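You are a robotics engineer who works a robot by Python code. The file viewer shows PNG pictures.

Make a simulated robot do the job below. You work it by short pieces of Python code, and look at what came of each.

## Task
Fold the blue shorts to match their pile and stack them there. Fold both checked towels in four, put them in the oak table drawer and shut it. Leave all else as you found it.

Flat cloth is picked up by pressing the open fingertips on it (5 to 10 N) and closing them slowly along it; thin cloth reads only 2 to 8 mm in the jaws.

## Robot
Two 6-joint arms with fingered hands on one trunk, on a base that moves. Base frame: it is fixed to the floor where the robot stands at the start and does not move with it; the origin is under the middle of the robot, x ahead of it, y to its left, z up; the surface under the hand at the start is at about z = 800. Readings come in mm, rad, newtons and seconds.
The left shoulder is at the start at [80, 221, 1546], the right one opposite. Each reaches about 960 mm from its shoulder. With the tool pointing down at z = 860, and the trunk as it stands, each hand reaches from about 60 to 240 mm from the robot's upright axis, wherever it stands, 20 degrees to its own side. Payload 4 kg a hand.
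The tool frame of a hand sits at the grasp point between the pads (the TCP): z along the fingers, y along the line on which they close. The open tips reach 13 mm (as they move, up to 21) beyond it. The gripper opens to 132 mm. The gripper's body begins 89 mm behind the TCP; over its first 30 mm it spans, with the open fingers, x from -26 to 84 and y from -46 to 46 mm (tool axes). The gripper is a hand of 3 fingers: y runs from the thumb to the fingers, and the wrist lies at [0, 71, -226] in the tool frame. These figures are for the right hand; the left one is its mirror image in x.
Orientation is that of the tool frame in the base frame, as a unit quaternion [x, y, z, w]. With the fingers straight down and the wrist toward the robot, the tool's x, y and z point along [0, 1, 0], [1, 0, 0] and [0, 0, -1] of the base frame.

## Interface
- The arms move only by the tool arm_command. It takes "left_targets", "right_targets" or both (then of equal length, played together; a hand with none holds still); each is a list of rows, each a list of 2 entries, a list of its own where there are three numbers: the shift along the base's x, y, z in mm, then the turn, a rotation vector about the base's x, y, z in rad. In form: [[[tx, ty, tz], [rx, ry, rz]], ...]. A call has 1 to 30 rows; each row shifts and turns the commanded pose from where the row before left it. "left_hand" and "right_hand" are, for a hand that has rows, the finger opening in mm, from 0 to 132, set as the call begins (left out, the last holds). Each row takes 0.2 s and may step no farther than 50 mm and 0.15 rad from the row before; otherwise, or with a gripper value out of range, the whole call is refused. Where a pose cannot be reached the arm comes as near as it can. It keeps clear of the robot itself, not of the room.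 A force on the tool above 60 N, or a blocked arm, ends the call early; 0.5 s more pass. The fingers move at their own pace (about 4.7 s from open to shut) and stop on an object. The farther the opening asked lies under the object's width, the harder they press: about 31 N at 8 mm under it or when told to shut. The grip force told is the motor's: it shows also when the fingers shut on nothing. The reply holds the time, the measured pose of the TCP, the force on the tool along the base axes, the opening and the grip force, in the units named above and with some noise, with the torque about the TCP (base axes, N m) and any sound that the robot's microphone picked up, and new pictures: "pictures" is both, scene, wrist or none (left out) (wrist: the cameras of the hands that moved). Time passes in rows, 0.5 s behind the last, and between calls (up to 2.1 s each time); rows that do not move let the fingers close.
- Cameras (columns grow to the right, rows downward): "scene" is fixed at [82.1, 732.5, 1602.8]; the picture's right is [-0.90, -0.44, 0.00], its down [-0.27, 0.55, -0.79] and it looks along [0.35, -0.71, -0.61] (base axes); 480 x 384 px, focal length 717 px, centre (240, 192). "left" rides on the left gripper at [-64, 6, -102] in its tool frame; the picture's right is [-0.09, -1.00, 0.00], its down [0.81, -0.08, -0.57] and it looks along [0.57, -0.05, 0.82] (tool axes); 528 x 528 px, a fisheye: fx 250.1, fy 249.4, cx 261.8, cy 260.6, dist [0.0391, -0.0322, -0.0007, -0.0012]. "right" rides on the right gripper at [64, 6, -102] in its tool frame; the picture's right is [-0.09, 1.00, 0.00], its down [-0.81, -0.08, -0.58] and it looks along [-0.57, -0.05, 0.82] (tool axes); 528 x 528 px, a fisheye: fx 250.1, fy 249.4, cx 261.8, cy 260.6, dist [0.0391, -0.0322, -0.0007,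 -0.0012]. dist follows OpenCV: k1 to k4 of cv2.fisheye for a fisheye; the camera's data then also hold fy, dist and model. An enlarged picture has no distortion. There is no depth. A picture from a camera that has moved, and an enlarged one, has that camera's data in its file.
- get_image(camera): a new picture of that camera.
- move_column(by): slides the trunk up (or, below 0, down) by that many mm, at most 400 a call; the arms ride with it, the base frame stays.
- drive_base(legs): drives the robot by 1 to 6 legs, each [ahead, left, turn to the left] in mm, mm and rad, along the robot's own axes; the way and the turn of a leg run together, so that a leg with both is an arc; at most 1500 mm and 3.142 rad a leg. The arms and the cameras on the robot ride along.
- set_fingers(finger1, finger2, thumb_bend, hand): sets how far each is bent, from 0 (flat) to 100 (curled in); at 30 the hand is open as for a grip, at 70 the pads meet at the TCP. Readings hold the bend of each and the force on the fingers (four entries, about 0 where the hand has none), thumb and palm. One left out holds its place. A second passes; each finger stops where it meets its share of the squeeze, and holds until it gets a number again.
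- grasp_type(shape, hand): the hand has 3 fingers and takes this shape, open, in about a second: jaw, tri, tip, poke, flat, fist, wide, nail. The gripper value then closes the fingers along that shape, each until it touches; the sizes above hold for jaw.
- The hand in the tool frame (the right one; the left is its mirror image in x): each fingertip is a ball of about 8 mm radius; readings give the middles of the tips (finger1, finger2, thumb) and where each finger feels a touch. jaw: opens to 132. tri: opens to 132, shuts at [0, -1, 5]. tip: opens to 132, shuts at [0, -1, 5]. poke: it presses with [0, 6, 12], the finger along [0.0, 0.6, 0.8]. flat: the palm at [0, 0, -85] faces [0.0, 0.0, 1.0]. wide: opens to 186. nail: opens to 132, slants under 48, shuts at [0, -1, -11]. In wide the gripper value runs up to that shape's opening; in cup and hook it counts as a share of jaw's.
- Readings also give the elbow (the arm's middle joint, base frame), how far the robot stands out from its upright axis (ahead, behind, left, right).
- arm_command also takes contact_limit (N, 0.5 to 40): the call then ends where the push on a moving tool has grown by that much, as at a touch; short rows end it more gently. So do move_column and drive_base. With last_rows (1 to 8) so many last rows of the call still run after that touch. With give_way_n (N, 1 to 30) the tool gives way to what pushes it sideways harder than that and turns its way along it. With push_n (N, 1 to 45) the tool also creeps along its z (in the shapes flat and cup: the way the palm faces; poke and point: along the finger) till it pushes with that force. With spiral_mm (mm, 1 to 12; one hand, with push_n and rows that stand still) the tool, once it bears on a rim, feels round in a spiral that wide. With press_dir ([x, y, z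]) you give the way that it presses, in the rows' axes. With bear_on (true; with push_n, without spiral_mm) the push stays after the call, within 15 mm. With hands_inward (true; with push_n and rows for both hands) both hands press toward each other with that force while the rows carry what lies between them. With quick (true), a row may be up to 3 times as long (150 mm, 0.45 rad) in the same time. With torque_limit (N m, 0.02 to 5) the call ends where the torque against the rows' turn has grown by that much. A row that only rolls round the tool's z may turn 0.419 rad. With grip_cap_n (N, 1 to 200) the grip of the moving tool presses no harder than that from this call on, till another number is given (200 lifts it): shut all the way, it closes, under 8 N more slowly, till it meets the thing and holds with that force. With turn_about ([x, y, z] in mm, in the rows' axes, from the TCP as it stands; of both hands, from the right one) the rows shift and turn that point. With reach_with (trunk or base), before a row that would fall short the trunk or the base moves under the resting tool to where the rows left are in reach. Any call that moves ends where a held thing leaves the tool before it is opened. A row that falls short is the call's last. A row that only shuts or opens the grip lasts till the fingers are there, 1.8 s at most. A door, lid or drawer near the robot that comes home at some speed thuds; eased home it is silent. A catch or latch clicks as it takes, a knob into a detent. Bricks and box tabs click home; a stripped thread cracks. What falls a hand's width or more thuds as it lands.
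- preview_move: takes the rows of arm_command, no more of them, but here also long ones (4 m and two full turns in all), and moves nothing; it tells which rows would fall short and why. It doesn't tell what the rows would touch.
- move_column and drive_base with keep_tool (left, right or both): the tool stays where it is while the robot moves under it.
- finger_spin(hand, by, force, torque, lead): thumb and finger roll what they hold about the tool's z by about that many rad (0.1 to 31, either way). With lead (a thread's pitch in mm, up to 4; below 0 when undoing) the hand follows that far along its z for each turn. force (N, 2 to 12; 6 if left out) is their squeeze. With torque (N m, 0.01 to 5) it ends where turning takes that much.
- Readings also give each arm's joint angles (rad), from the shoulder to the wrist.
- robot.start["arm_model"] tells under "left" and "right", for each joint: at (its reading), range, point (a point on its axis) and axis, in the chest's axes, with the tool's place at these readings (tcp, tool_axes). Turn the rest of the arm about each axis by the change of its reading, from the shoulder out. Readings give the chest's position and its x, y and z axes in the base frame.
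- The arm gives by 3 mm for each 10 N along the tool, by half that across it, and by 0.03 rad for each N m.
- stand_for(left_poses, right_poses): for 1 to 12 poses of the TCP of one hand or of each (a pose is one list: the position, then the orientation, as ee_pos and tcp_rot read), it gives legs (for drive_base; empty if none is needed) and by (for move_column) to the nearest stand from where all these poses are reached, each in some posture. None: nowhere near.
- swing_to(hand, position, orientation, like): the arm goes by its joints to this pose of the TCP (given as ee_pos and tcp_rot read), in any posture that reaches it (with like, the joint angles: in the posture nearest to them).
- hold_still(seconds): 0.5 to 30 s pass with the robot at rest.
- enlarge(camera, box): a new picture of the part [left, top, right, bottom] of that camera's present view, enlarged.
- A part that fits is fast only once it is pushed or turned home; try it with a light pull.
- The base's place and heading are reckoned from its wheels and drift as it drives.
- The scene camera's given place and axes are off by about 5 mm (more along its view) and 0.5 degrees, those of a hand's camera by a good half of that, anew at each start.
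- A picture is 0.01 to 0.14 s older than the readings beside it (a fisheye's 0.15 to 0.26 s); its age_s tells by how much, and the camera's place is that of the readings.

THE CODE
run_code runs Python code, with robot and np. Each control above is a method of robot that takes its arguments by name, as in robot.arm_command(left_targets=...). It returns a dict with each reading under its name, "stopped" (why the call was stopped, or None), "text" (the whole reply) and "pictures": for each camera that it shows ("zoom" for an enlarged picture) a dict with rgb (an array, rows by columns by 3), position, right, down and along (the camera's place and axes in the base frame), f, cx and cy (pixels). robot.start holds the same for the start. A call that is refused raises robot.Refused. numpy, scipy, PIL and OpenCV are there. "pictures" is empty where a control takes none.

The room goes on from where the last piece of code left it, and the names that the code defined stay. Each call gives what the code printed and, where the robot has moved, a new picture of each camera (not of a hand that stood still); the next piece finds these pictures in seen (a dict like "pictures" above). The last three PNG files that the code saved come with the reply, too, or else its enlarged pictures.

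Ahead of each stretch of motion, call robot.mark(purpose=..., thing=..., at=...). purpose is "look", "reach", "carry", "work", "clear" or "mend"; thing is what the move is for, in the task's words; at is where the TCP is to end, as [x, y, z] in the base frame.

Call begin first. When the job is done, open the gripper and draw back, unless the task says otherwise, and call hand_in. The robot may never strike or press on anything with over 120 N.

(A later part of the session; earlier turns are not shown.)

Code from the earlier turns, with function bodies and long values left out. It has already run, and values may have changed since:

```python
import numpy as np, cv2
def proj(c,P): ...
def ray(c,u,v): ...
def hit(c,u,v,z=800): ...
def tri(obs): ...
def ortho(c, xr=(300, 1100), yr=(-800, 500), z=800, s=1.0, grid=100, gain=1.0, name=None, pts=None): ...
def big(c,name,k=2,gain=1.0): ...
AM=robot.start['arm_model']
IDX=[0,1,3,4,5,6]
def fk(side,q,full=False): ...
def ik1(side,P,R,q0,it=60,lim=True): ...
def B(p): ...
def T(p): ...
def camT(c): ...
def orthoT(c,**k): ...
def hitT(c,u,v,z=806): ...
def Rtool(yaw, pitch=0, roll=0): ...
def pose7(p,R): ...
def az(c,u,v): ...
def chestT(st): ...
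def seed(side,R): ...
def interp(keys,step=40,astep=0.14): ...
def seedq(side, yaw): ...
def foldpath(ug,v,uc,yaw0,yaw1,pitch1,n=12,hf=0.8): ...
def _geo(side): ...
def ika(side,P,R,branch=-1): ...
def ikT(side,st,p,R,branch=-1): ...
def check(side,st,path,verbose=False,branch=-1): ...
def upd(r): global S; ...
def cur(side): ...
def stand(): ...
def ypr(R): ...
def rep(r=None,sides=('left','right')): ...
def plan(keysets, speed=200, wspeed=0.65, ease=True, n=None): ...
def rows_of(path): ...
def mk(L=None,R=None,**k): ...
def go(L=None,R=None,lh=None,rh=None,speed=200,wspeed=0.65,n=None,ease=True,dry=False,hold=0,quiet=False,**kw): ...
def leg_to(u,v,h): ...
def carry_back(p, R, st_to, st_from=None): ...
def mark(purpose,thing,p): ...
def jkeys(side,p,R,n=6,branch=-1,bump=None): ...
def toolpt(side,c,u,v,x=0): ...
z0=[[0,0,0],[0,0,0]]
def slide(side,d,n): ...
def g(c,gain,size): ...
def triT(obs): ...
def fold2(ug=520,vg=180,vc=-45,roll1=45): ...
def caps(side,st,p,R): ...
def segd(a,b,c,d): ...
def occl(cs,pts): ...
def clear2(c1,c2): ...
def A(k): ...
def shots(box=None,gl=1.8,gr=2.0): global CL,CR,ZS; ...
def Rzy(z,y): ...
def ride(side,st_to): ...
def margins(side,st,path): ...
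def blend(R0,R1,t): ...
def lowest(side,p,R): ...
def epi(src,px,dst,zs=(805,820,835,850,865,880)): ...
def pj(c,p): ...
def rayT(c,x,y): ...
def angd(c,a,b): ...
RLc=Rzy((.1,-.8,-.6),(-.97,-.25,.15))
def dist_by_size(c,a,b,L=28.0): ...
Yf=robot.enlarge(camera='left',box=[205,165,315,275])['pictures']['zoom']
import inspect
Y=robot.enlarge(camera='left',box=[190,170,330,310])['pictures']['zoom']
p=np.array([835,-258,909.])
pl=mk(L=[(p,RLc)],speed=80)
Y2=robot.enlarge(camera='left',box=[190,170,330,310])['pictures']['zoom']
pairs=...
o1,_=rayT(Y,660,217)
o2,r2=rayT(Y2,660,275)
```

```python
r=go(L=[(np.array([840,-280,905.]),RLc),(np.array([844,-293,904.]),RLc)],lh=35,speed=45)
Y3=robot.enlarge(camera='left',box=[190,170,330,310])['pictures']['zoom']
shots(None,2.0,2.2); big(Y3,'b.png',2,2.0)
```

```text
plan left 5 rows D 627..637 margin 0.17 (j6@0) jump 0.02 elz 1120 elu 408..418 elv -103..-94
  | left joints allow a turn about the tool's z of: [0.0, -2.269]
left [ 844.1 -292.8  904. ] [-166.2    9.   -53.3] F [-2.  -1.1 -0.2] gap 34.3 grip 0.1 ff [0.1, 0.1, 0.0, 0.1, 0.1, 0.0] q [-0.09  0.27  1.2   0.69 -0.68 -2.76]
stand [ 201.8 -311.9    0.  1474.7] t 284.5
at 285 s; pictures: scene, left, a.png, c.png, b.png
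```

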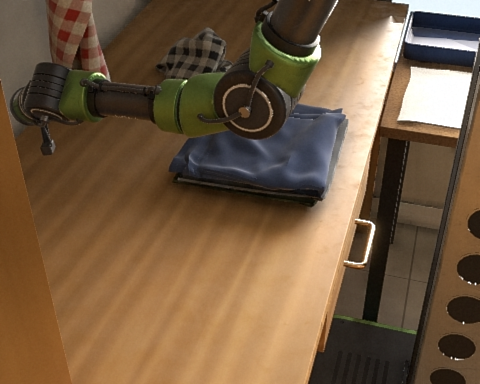

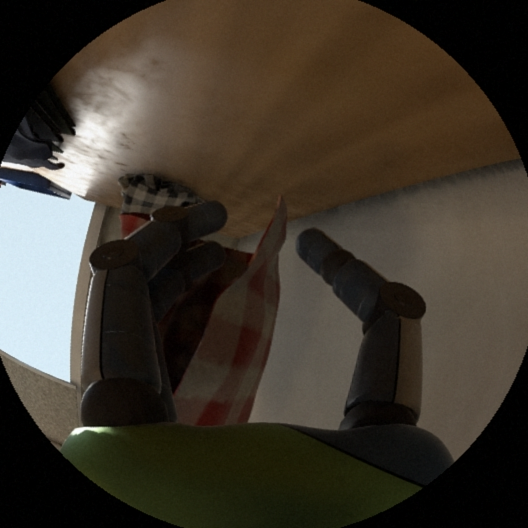

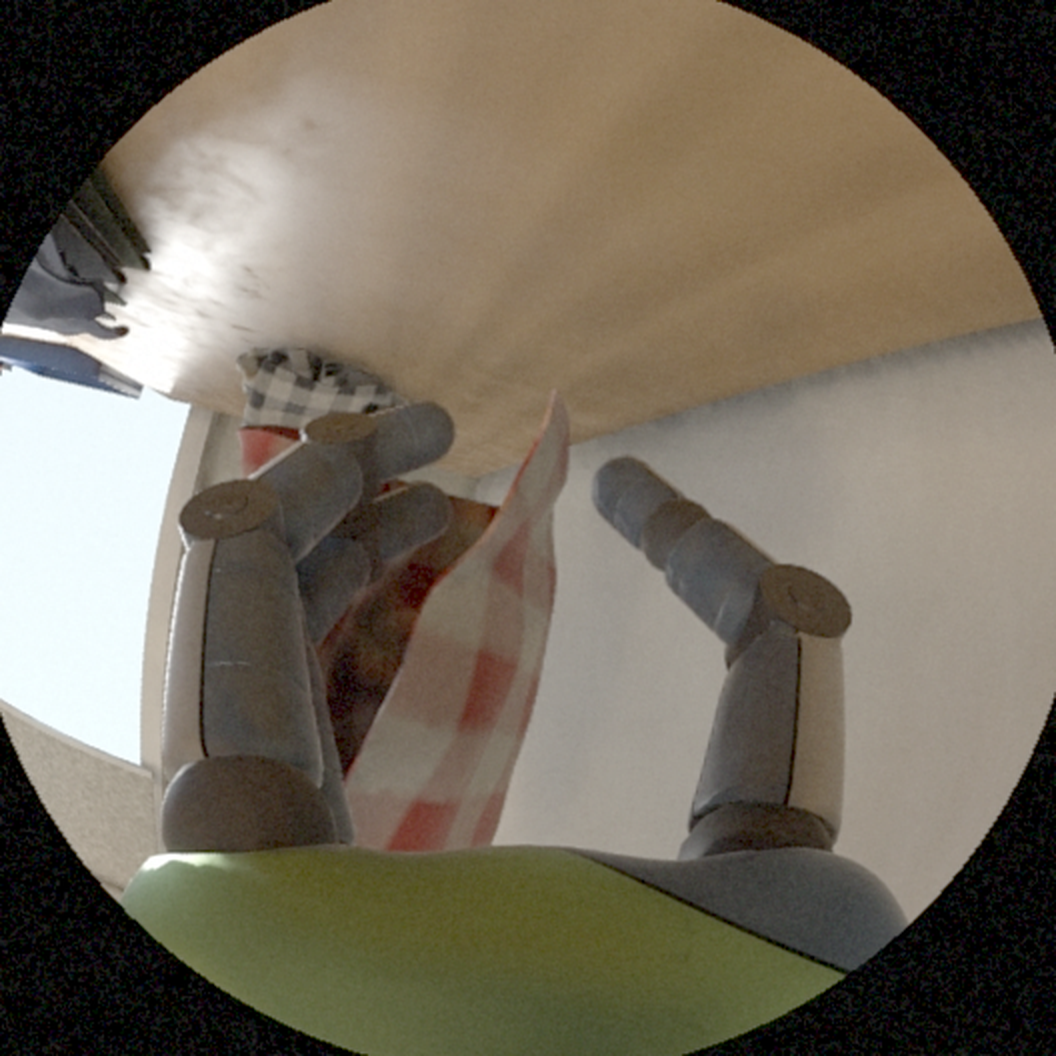

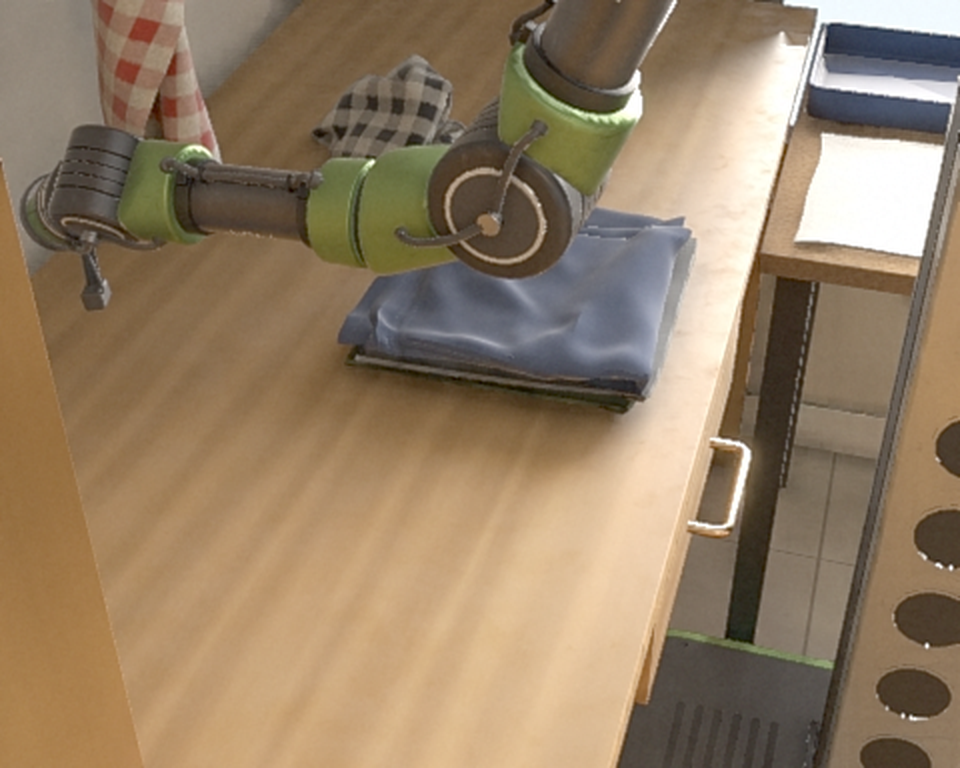

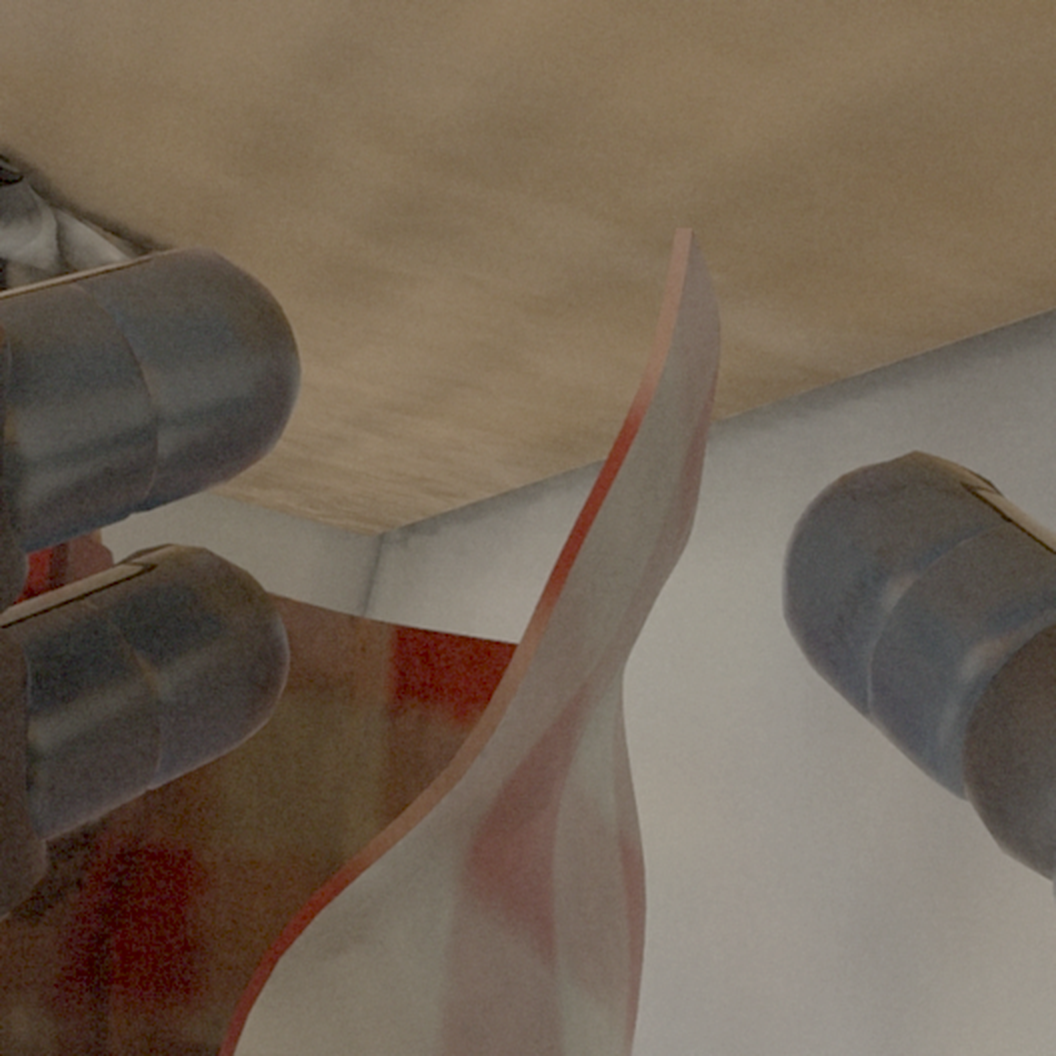

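```python
r=go(L=[(np.array([853,-312,902.]),RLc)],speed=35)
Y4=robot.enlarge(camera='left',box=[190,170,330,310])['pictures']['zoom']
shots(None,2.0,2.2); big(Y4,'b.png',2,2.0)
```

```text
plan left 5 rows D 637..646 margin 0.23 (j6@0) jump 0.01 elz 1124 elu 420..430 elv -109..-103
  | left joints allow a turn about the tool's z of: [0.0, -2.094]
left [ 853.  -313.   902.4] [-166.2    9.4  -53.2] F [-1.8 -1.  -0.6] gap 34.3 grip 0.0 ff [0.1, 0.0, 0.1, 0.0, 0.0, 0.0] q [-0.13  0.3   1.15  0.68 -0.64 -2.74]
stand [ 201.8 -311.9    0.  1474.7] t 287.0
at 288 s; pictures: scene, left, a.png, c.png, b.png
```

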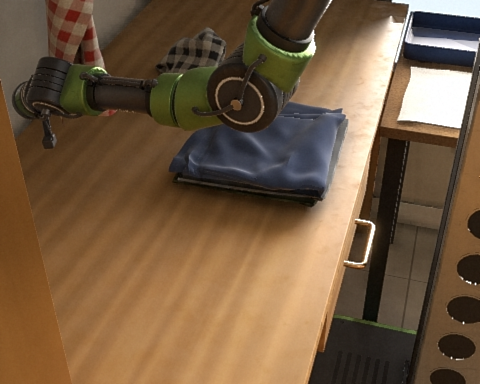

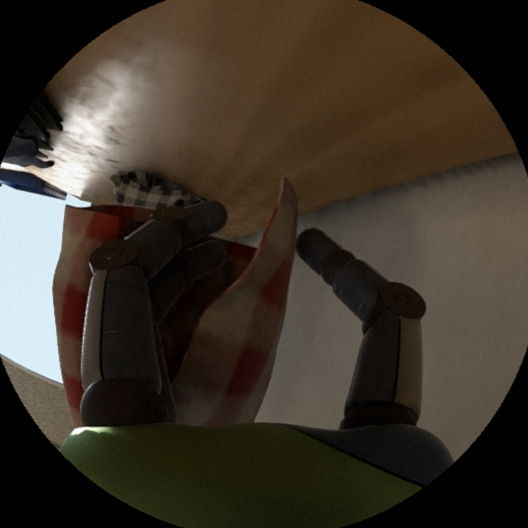

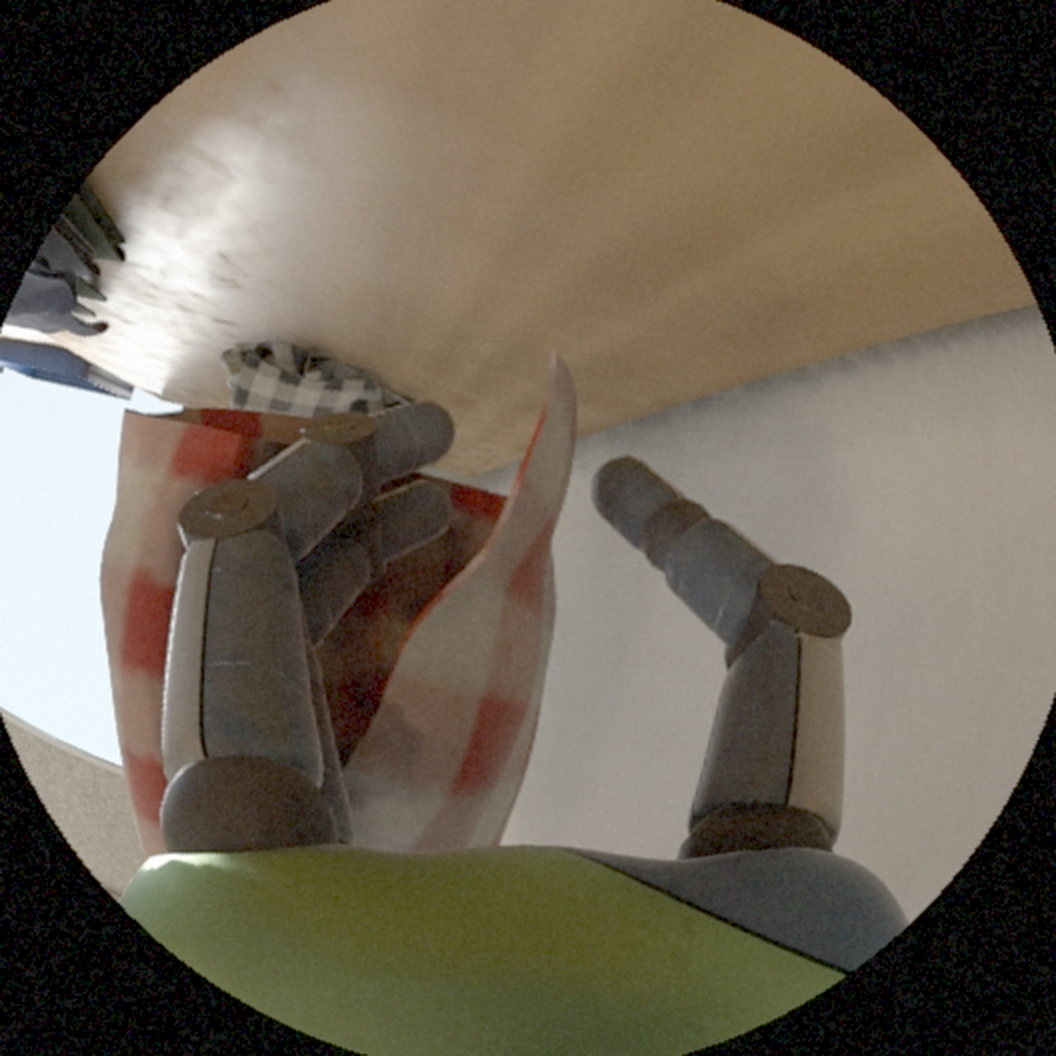

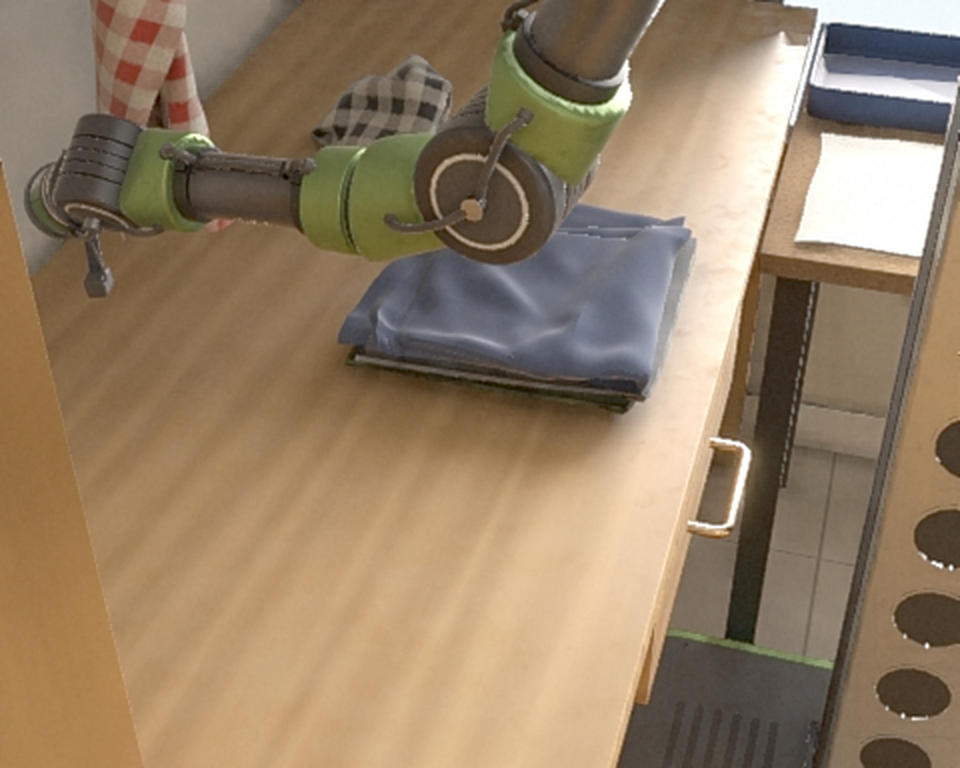

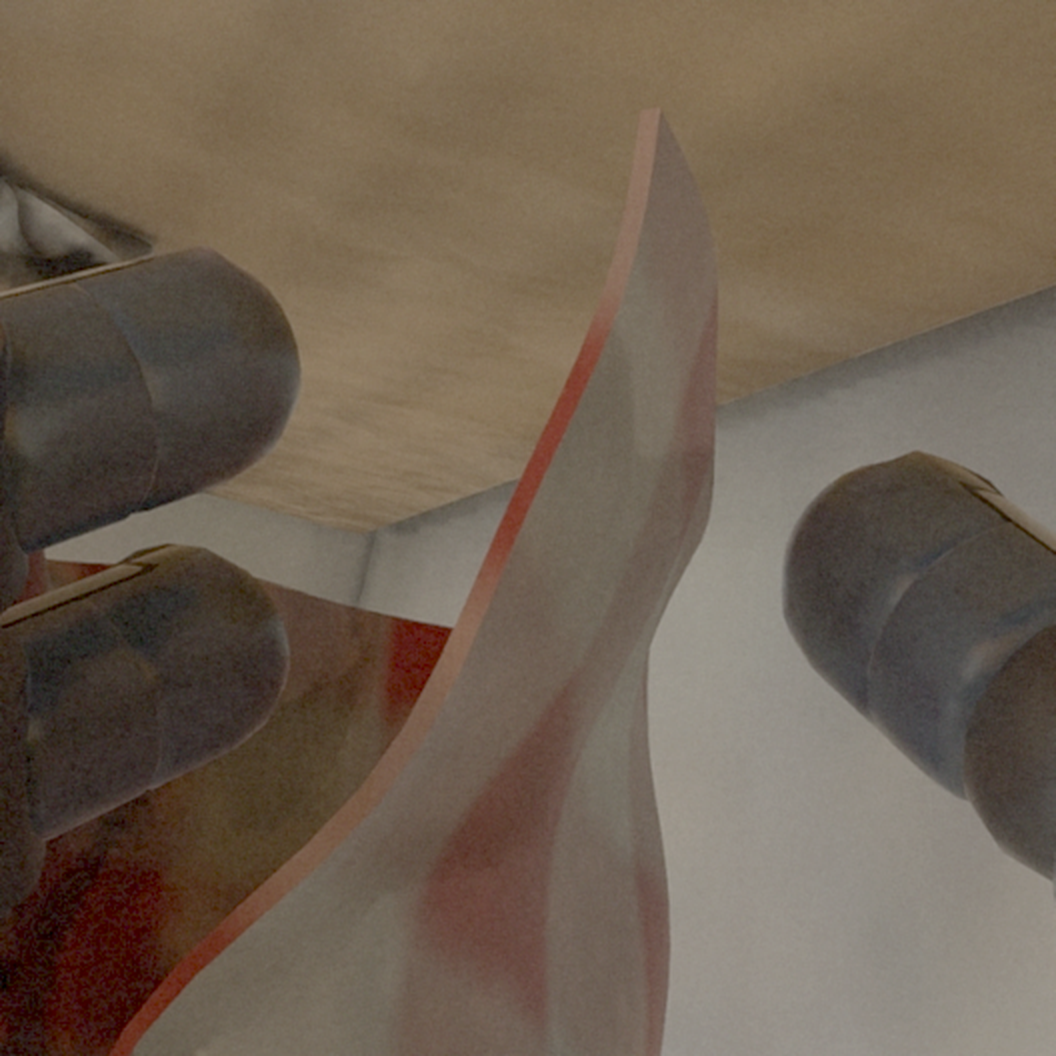

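```python
r=robot.arm_command(left_targets=[z0]*6,left_hand=0); upd(r); rep(r,['left'])
Y5=robot.enlarge(camera='left',box=[190,170,330,310])['pictures']['zoom']
shots(None,2.0,2.2); big(Y5,'c.png',2,2.0)
```

```text
| left joints allow a turn about the tool's z of: [0.0, -2.094]
left [ 853.2 -312.9  902.5] [-166.2    9.5  -53.2] F [-1.6 -1.1 -0.6] gap 0.0 grip 31.0 ff [0.0, 0.1, 0.0, 0.1, 0.0, 0.1] q [-0.13  0.3   1.15  0.68 -0.64 -2.74]
stand [ 201.8 -311.9    0.  1474.7] t 291.4
at 292 s; pictures: scene, left, a.png, b.png, c.png
```

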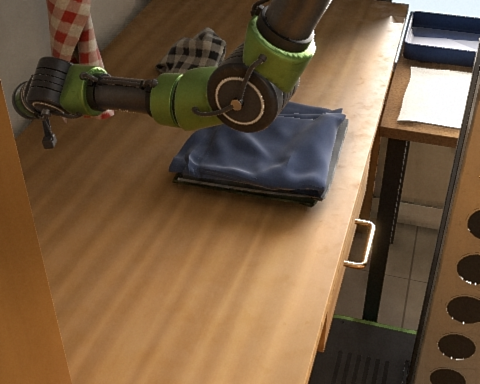

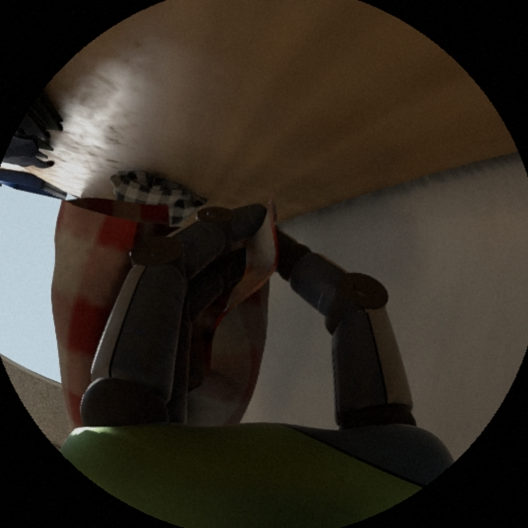

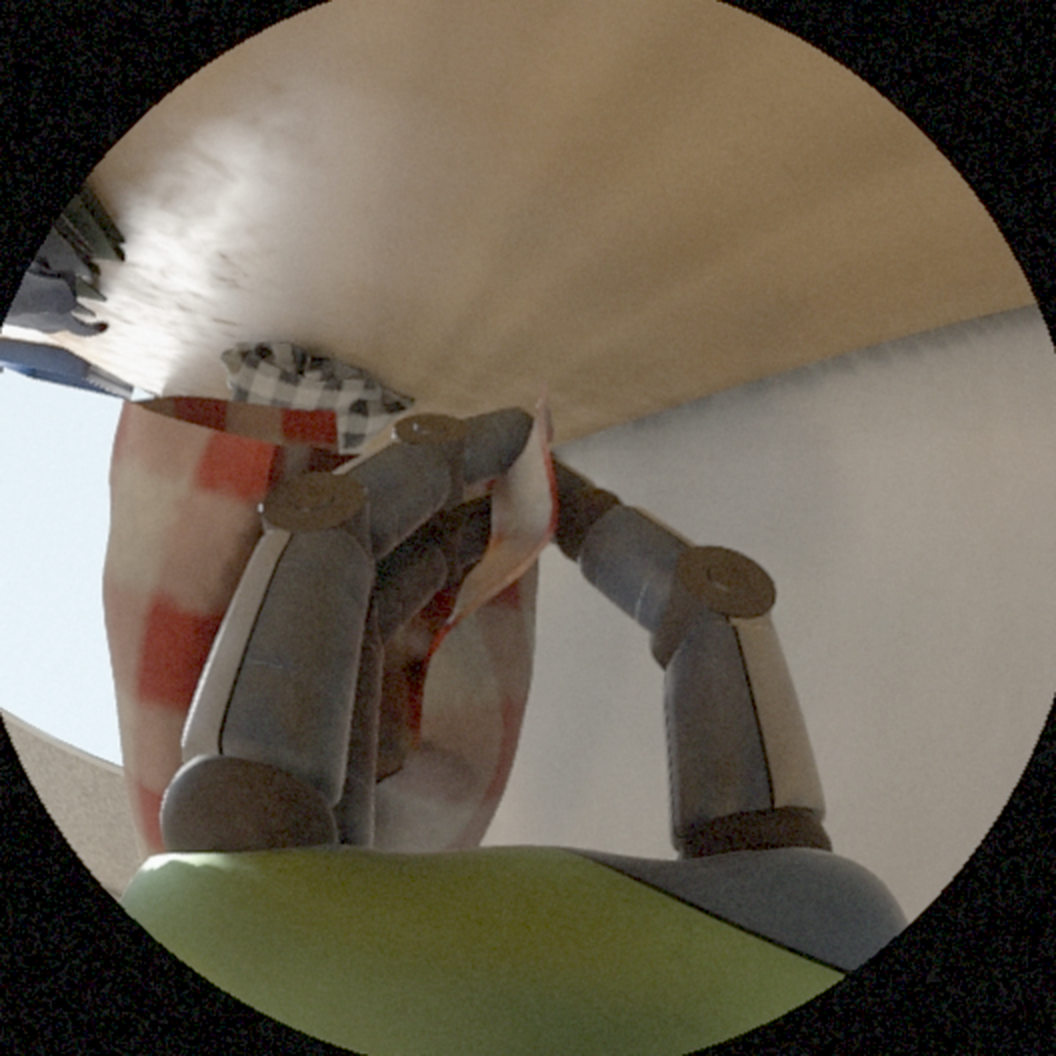

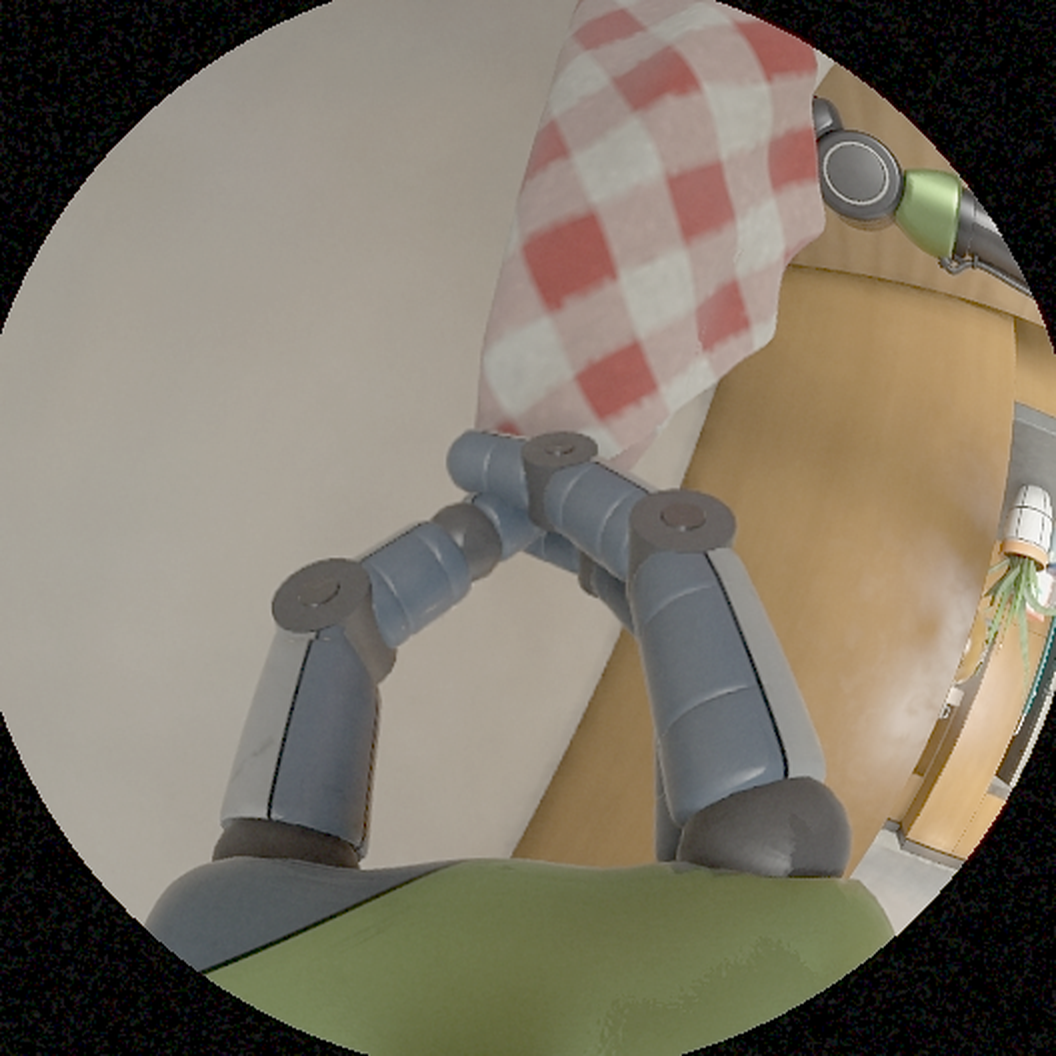

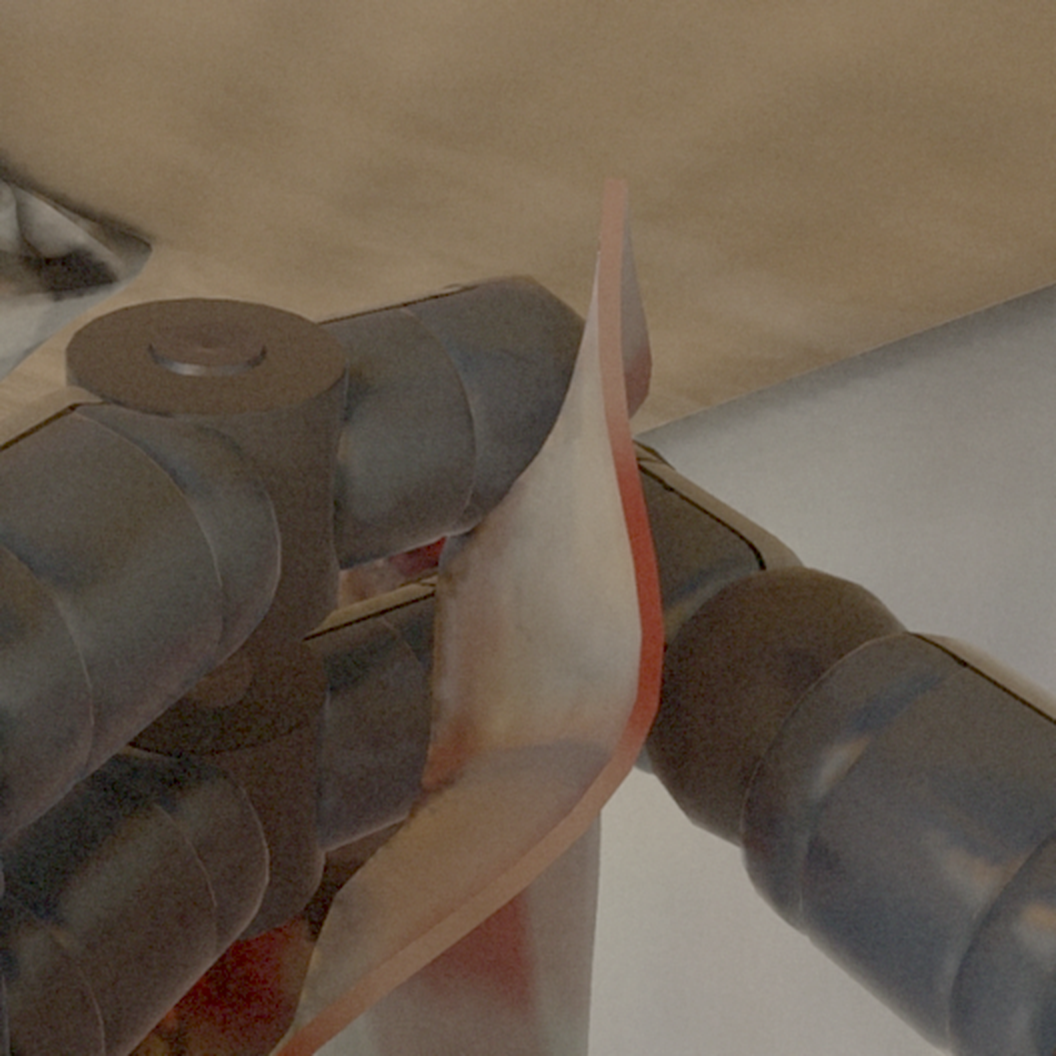

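```python
st=stand(); 
def mq(side,st,p,R):
    q,*rest=ikT(side,st,np.array(p,float),R)
    rg=np.array(AM[side]['range']); M=np.minimum(q-rg[:,0],rg[:,1]-q)[IDX]; M[2]=rg[3,1]-q[3]
    return np.round(M.min(),2),int(M.argmin())+1,np.round(q[IDX],2),[np.round(x) if np.size(x)<4 else None for x in rest]
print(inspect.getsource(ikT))
print(np.round(np.array(AM['left']['range']),2).tolist(), IDX)
S1=(100.,-115.,0.,1474.7)
for p in [(430,30,1090),(470,30,1090),(520,60,1090),(620,140,890)]:
    for o in [(-140,0,-15),(-140,20,-15),(-130,30,-15),(-120,20,0),(-110,35,-20)]:
        print(p,o,mq('left',S1,p,Rtool(*o)))
```

```text
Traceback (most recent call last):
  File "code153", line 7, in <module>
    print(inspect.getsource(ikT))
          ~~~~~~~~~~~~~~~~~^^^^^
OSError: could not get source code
at 292 s; pictures: none, as the robot has not moved
```

```python
print(ikT('left',stand(),*cur('left')))
print(np.round(np.array(AM['left']['range']),2).tolist(), IDX)
S1=(100.,-115.,0.,1474.7)
for p in [(430,30,1090),(470,30,1090),(520,60,1090),(620,140,890)]:
    for o in [(-140,0,-15),(-140,20,-15),(-130,30,-15),(-120,20,0),(-110,35,-20)]:
        print(p,o,mq('left',S1,p,Rtool(*o)))
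import glob; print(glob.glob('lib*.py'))
```

```text
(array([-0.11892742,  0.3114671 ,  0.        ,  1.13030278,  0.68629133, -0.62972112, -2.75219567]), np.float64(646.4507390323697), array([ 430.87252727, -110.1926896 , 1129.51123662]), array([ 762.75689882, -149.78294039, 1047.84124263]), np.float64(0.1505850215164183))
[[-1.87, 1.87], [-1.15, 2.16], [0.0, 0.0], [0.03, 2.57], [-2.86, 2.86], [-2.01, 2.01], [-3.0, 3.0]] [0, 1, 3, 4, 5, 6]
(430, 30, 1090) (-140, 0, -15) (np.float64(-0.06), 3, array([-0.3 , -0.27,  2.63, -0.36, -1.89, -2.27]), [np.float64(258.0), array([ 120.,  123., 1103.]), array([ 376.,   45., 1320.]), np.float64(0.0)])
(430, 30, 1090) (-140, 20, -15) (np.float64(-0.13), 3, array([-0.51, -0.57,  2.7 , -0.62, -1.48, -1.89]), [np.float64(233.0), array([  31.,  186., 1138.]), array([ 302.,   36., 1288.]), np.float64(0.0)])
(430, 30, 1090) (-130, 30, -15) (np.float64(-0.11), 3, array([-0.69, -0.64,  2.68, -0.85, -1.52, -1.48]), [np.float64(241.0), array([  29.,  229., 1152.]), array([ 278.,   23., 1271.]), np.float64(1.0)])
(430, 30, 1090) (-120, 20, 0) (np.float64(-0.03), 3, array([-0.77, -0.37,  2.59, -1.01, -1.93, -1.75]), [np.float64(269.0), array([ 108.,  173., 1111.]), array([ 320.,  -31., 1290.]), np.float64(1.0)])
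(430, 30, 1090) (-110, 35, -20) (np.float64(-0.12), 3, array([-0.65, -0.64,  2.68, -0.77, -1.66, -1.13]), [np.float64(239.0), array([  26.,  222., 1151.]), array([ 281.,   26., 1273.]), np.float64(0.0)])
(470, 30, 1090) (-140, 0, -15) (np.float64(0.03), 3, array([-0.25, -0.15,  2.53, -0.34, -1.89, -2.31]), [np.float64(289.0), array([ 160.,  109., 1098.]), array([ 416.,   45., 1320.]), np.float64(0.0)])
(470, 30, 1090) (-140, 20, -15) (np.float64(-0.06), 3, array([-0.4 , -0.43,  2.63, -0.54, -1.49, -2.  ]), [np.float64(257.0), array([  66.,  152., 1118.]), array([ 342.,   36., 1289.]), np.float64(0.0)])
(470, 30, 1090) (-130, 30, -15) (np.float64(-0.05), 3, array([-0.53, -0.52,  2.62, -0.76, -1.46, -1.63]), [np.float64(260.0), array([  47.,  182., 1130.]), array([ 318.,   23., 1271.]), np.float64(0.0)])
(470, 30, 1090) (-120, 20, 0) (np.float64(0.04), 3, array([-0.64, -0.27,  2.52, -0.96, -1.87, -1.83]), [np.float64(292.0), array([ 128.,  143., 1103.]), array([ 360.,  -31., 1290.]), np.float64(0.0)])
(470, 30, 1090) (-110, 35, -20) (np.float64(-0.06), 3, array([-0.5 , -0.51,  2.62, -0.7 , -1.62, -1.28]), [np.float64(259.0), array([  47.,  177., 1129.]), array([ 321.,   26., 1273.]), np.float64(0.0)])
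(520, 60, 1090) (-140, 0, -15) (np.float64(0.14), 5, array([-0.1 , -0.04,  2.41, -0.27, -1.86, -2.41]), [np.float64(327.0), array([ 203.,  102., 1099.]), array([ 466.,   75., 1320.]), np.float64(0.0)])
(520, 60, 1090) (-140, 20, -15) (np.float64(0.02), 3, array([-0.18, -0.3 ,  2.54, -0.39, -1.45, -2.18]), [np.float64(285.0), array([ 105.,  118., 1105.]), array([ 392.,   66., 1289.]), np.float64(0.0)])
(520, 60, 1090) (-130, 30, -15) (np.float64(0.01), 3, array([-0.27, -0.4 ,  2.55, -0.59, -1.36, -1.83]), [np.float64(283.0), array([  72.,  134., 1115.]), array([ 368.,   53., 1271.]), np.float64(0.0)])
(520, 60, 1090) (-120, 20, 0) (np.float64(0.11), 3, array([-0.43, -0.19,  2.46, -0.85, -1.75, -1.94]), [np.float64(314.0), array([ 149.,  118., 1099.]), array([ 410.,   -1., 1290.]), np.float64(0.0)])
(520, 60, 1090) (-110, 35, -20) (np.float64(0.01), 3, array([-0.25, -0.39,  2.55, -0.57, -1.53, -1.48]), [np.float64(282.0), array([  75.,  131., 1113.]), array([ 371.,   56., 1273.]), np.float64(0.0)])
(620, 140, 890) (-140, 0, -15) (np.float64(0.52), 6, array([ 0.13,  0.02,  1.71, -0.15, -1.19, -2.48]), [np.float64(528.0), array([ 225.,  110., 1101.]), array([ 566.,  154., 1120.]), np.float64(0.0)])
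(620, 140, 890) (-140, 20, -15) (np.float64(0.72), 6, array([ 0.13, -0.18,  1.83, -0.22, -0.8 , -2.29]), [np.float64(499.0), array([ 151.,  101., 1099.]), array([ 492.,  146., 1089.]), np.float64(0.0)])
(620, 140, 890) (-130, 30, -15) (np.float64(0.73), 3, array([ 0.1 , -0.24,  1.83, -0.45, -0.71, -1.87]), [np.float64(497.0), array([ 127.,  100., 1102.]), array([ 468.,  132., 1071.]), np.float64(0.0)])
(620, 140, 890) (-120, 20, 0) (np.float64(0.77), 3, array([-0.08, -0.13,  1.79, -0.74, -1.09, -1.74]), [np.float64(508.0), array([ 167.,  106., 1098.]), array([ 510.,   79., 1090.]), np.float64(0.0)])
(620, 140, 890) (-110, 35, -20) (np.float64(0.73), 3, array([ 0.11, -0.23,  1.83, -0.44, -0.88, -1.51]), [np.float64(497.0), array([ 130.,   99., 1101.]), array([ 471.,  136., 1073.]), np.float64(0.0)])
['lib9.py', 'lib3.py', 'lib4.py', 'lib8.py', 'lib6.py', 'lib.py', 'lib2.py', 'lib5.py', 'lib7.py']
at 292 s; pictures: none, as the robot has not moved
```

```python
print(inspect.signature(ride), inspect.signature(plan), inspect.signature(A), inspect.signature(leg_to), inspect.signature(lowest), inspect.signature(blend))
import subprocess
print(subprocess.run("grep -n -A28 -E '^def (go|mk|plan|A|ride|leg_to|check)\\(' lib*.py | head -230",shell=True,capture_output=True,text=True).stdout)
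```

```text
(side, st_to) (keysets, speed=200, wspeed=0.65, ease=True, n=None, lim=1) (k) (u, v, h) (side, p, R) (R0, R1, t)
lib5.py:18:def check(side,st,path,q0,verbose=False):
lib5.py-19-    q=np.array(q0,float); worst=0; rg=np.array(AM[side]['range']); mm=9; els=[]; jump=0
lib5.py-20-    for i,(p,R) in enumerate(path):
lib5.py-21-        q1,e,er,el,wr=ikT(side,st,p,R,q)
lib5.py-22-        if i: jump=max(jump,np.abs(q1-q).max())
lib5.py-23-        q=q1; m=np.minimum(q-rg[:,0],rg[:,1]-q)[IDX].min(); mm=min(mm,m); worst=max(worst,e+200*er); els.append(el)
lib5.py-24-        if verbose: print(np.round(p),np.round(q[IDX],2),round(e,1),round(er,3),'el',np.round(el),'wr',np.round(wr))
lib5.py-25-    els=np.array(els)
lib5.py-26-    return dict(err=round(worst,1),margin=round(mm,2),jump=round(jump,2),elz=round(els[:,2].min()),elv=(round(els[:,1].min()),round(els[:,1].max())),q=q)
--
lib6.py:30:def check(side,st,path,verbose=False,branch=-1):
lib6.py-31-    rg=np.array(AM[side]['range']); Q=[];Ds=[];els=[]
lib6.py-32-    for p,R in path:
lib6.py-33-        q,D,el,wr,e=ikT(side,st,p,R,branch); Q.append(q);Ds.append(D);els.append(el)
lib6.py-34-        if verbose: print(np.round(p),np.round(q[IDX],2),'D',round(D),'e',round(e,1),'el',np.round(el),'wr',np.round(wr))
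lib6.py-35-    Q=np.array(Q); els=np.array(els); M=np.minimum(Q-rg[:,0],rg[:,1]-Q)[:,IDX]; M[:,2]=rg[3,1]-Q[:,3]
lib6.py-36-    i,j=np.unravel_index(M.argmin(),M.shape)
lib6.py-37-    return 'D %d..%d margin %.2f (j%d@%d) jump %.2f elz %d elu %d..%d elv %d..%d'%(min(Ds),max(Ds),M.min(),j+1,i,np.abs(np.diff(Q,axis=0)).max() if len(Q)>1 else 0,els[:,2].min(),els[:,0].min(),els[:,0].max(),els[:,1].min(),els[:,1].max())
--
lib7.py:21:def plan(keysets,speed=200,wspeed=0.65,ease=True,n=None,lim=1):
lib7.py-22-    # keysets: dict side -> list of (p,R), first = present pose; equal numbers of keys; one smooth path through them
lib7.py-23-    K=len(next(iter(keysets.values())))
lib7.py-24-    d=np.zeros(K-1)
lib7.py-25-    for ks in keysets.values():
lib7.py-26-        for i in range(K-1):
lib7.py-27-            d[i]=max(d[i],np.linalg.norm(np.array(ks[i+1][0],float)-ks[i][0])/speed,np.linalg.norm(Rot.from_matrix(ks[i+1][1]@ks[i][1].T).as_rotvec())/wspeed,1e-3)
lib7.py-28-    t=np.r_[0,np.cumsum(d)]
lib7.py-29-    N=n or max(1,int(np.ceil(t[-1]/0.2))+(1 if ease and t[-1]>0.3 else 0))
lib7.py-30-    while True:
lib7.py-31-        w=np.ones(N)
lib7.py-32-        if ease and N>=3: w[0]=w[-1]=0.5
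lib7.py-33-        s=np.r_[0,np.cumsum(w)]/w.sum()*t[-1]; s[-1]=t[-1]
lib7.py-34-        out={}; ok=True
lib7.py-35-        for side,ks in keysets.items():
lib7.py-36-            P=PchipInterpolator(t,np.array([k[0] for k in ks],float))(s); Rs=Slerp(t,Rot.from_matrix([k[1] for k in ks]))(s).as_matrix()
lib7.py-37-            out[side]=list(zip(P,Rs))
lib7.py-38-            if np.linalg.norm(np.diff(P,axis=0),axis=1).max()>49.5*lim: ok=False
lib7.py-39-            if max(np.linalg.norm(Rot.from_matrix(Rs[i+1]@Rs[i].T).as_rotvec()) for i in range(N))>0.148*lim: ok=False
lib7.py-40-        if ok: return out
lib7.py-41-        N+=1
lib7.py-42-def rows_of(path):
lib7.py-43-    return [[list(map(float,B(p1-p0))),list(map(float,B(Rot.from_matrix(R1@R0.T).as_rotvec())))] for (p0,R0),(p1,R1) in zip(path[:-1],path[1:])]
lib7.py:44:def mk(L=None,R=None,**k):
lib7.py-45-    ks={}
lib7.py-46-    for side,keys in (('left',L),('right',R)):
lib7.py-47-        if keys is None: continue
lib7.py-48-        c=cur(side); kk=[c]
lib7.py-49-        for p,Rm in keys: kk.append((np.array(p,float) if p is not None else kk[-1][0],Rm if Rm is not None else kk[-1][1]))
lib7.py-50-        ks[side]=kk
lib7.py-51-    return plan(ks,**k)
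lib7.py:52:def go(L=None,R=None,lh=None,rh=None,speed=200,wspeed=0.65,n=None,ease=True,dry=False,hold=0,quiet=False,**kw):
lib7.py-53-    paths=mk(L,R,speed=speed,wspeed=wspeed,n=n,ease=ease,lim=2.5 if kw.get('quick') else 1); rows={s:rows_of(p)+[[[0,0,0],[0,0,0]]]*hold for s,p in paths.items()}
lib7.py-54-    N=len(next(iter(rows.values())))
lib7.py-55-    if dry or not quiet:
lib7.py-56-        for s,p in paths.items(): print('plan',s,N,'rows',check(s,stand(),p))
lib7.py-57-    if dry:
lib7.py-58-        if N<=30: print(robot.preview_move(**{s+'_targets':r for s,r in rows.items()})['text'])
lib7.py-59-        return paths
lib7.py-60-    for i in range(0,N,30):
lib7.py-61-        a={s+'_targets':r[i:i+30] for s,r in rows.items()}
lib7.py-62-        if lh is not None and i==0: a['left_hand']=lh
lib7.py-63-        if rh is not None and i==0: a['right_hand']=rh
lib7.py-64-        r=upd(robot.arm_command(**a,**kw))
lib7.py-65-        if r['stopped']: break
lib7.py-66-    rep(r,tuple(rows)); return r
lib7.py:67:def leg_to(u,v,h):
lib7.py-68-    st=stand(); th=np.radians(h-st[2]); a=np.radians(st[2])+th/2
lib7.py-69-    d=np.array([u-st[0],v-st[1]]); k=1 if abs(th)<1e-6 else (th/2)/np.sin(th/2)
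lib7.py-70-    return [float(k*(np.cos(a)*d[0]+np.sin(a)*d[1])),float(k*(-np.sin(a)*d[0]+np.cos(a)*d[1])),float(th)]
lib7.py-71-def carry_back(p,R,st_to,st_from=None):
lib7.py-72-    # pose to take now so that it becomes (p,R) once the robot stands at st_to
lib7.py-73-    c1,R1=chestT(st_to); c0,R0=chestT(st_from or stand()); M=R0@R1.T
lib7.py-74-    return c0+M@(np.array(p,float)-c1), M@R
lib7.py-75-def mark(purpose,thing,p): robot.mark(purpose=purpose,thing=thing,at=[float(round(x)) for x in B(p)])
at 292 s; pictures: none, as the robot has not moved
```

```python
def P(*a): return np.array(a,float)
for S1 in [(110.,-115.,0.,1474.7),(110.,-170.,0.,1474.7)]:
    l0=ride('left',S1); r0=ride('right',S1); print(S1,np.round(l0[0]),np.round(r0[0]))
    RL3=Rtool(-135,10,-15); RR3=Rtool(140,40,25); RR5=Rtool(135,40,15)
    Lk=[l0,(P(680,-40,965),blend(l0[1],RL3,.35)),(P(595,55,1050),blend(l0[1],RL3,.75)),(P(550,90,1095),RL3),(P(645,130,990),RL3),(P(745,160,895),Rtool(-125,15,-15))]
    Rk=[r0,(P(712,-245,1340),blend(r0[1],RR3,.3)),(P(718,-300,1250),blend(r0[1],RR3,.7)),(P(722,-325,1180),RR3),(P(800,-305,1010),RR3),(P(865,-280,855),RR5)]
    pa=plan({'left':Lk,'right':Rk})
    for s in pa: print(s,check(s,S1,pa[s]))
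    print('dist',[int(np.linalg.norm(a[0]-b[0])) for a,b in zip(pa['left'],pa['right'])])
    # later poses
    for side,p,o in [('right',(620,-55,818),(130,0,0)),('right',(620,-55,818),(-50,0,0)),('right',(620,-55,818),(150,0,0)),
                     ('left',(880,70,1340),(-20,50,-20)),('right',(880,-220,1340),(160,50,20)),('left',(880,70,1340),(-90,50,-20)),
                     ('left',(340,70,840),(-20,30,-20)),('right',(340,-220,840),(160,20,20)),('left',(830,70,830),(-20,40,-20)),('right',(830,-220,830),(160,30,20))]:
        print(side,p,o,mq(side,S1,p,Rtool(*o))[:3],mq(side,S1,p,Rtool(*o))[3][0])
```

```text
(110.0, -115.0, 0.0, 1474.7) [ 761. -116.  902.] [ 705. -137. 1375.]
left D 319..646 margin 0.13 (j3@10) jump 0.22 elz 1097 elu 190..339 elv 86..118
right D 322..685 margin 0.14 (j3@3) jump 0.27 elz 1102 elu 250..371 elv -338..-268
dist [476, 465, 447, 434, 426, 420, 417, 420, 431, 451, 460, 463, 464, 463, 462, 462, 461, 460, 458, 457]
right (620, -55, 818) (130, 0, 0) (np.float64(0.57), 5, array([-0.72,  0.4 ,  0.98, -0.71, -1.44, -1.43])) 669.0
right (620, -55, 818) (-50, 0, 0) (np.float64(0.45), 5, array([-0.44,  0.47,  0.87,  0.67, -1.56,  1.23])) 682.0
right (620, -55, 818) (150, 0, 0) (np.float64(0.77), 5, array([-0.71,  0.32,  1.1 , -0.7 , -1.24, -1.74])) 651.0
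left (880, 70, 1340) (-20, 50, -20) (np.float64(-0.28), 5, array([ 0.02,  0.93,  1.56,  0.16, -2.29, -0.11])) 564.0
right (880, -220, 1340) (160, 50, 20) (np.float64(0.7), 3, array([-0.22,  0.61,  1.87, -0.48, -1.07, -2.24])) 489.0
left (880, 70, 1340) (-90, 50, -20) (np.float64(0.18), 5, array([-0.1 ,  0.8 ,  1.74, -0.53, -1.83, -1.34])) 521.0
left (340, 70, 840) (-20, 30, -20) (np.float64(0.4), 2, array([ 0.21, -0.75,  2.1 ,  0.09, -1.52, -0.54])) 423.0
right (340, -220, 840) (160, 20, 20) (np.float64(0.38), 2, array([-1.4 , -0.77,  1.99, -1.04, -1.27, -0.8 ])) 455.0
left (830, 70, 830) (-20, 40, -20) (np.float64(0.76), 5, array([ 0.03,  0.56,  0.71,  0.14, -1.25, -0.33])) 698.0
right (830, -220, 830) (160, 30, 20) (np.float64(1.51), 2, array([-0.18,  0.36,  0.89, -1.14, -0.27, -1.34])) 680.0
(110.0, -170.0, 0.0, 1474.7) [ 761. -171.  902.] [ 705. -192. 1375.]
left D 324..646 margin 0.14 (j3@11) jump 0.17 elz 1097 elu 195..339 elv 31..78
right D 333..692 margin 0.17 (j3@4) jump 0.25 elz 1103 elu 252..381 elv -382..-323
dist [476, 470, 456, 444, 433, 426, 420, 417, 420, 431, 451, 460, 463, 464, 463, 462, 462, 461, 460, 458, 457]
right (620, -55, 818) (130, 0, 0) (np.float64(0.6), 5, array([-0.79,  0.56,  0.72, -0.71, -1.41, -1.31])) 698.0
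right (620, -55, 818) (-50, 0, 0) (np.float64(0.57), 5, array([-0.53,  0.59,  0.67,  0.69, -1.44,  1.25])) 702.0
right (620, -55, 818) (150, 0, 0) (np.float64(0.77), 5, array([-0.79,  0.45,  0.9 , -0.72, -1.24, -1.63])) 679.0
left (880, 70, 1340) (-20, 50, -20) (np.float64(-0.28), 5, array([ 0.11,  0.94,  1.54,  0.19, -2.29, -0.19])) 567.0
right (880, -220, 1340) (160, 50, 20) (np.float64(0.76), 3, array([-0.33,  0.64,  1.81, -0.6 , -1.08, -2.16])) 504.0
left (880, 70, 1340) (-90, 50, -20) (np.float64(0.2), 5, array([ 0.01,  0.79,  1.75, -0.46, -1.8 , -1.4 ])) 519.0
left (340, 70, 840) (-20, 30, -20) (np.float64(0.43), 5, array([ 0.66, -0.69,  2.08,  0.01, -1.58, -0.98])) 430.0
right (340, -220, 840) (160, 20, 20) (np.float64(0.4), 1, array([-1.47, -0.63,  1.94, -1.01, -1.38, -0.84])) 467.0
left (830, 70, 830) (-20, 40, -20) (np.float64(0.76), 5, array([ 0.13,  0.58,  0.67,  0.14, -1.25, -0.44])) 702.0
right (830, -220, 830) (160, 30, 20) (np.float64(1.56), 2, array([-0.29,  0.41,  0.81, -1.3 , -0.36, -1.14])) 689.0
at 292 s; pictures: none, as the robot has not moved
```

```python
mark('work','red checked towel',[550,90,1095])
r=upd(robot.drive_base(legs=[leg_to(110,-135,0)])); rep(r,['left','right']); print(r['stopped'])
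l0=cur('left'); r0=cur('right')
Lk=[(P(682,-45,965),blend(l0[1],RL3,.35)),(P(595,55,1050),blend(l0[1],RL3,.75)),(P(552,88,1095),RL3)]
Rk=[(P(716,-255,1335),blend(r0[1],RR3,.3)),(P(722,-302,1248),blend(r0[1],RR3,.7)),(P(725,-325,1180),RR3)]
pa=mk(L=Lk,R=Rk,speed=170)
print([int(np.linalg.norm(a[0]-b[0])) for a,b in zip(pa['left'],pa['right'])])
for s in pa: 
    m=margins(s,stand(),pa[s]); print(s,m); assert m[0]>0.1
r=go(L=Lk,R=Rk,speed=170)
shots(None,2.0,2.2)
```

```text
left [ 760.6 -135.8  902.3] [-166.1    9.6  -53.2] F [-1.6 -2.2  0.5] gap 0.0 grip 30.9 ff [0.1, 0.1, 0.0, 0.1, 0.0, 0.1] q [-0.13  0.3   1.15  0.68 -0.64 -2.74]
right [ 704.4 -156.9 1375. ] [147.2  50.4  43.1] F [-1.6 -0.3  1.7] gap 0.0 grip 30.4 ff [0.1, 0.0, 0.0, 0.0, 0.0, 0.1] q [-0.36  0.44  2.41 -0.29 -1.41 -2.27]
stand [ 106.6 -133.4    0.  1474.7] t 294.0
None
[476, 466, 450, 439, 430, 424, 420, 418, 419, 424, 433, 446, 455]
left (np.float64(0.1315393141511425), np.float64(0.17914577463033488), np.float64(0.624282920656501))
right (np.float64(0.1608453609505882), np.float64(0.06980464776491724), np.float64(1.2597768778194776))
plan left 12 rows D 321..648 margin 0.13 (j3@12) jump 0.18 elz 1097 elu 193..338 elv 67..86
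plan right 12 rows D 330..383 margin 0.16 (j3@3) jump 0.07 elz 1107 elu 271..369 elv -352..-287
  | left joints allow a turn about the tool's z of: [0.524, -0.349]
  | right joints allow a turn about the tool's z of: [1.047, -0.698]
left [ 551.8   88.5 1095.7] [-134.3   10.5  -14.9] F [-0.1 -1.4 -1.4] gap 0.0 grip 31.2 ff [0.0, 0.0, 0.0, 0.0, 0.1, 0.0] q [ 0.03 -0.08  2.45 -0.25 -1.7  -2.38]
right [ 724.4 -324.  1181.2] [126.5  42.9  24.9] F [-1.5 -1.   1.9] gap 0.0 grip 31.1 ff [0.0, 0.1, 0.1, 0.0, 0.1, 0.0] q [-0.04  0.11  2.26 -0.32 -1.27 -2.02]
stand [ 106.6 -133.5    0.  1474.7] t 298.0
at 299 s; pictures: scene, right, left, a.png, b.png, c.png
```

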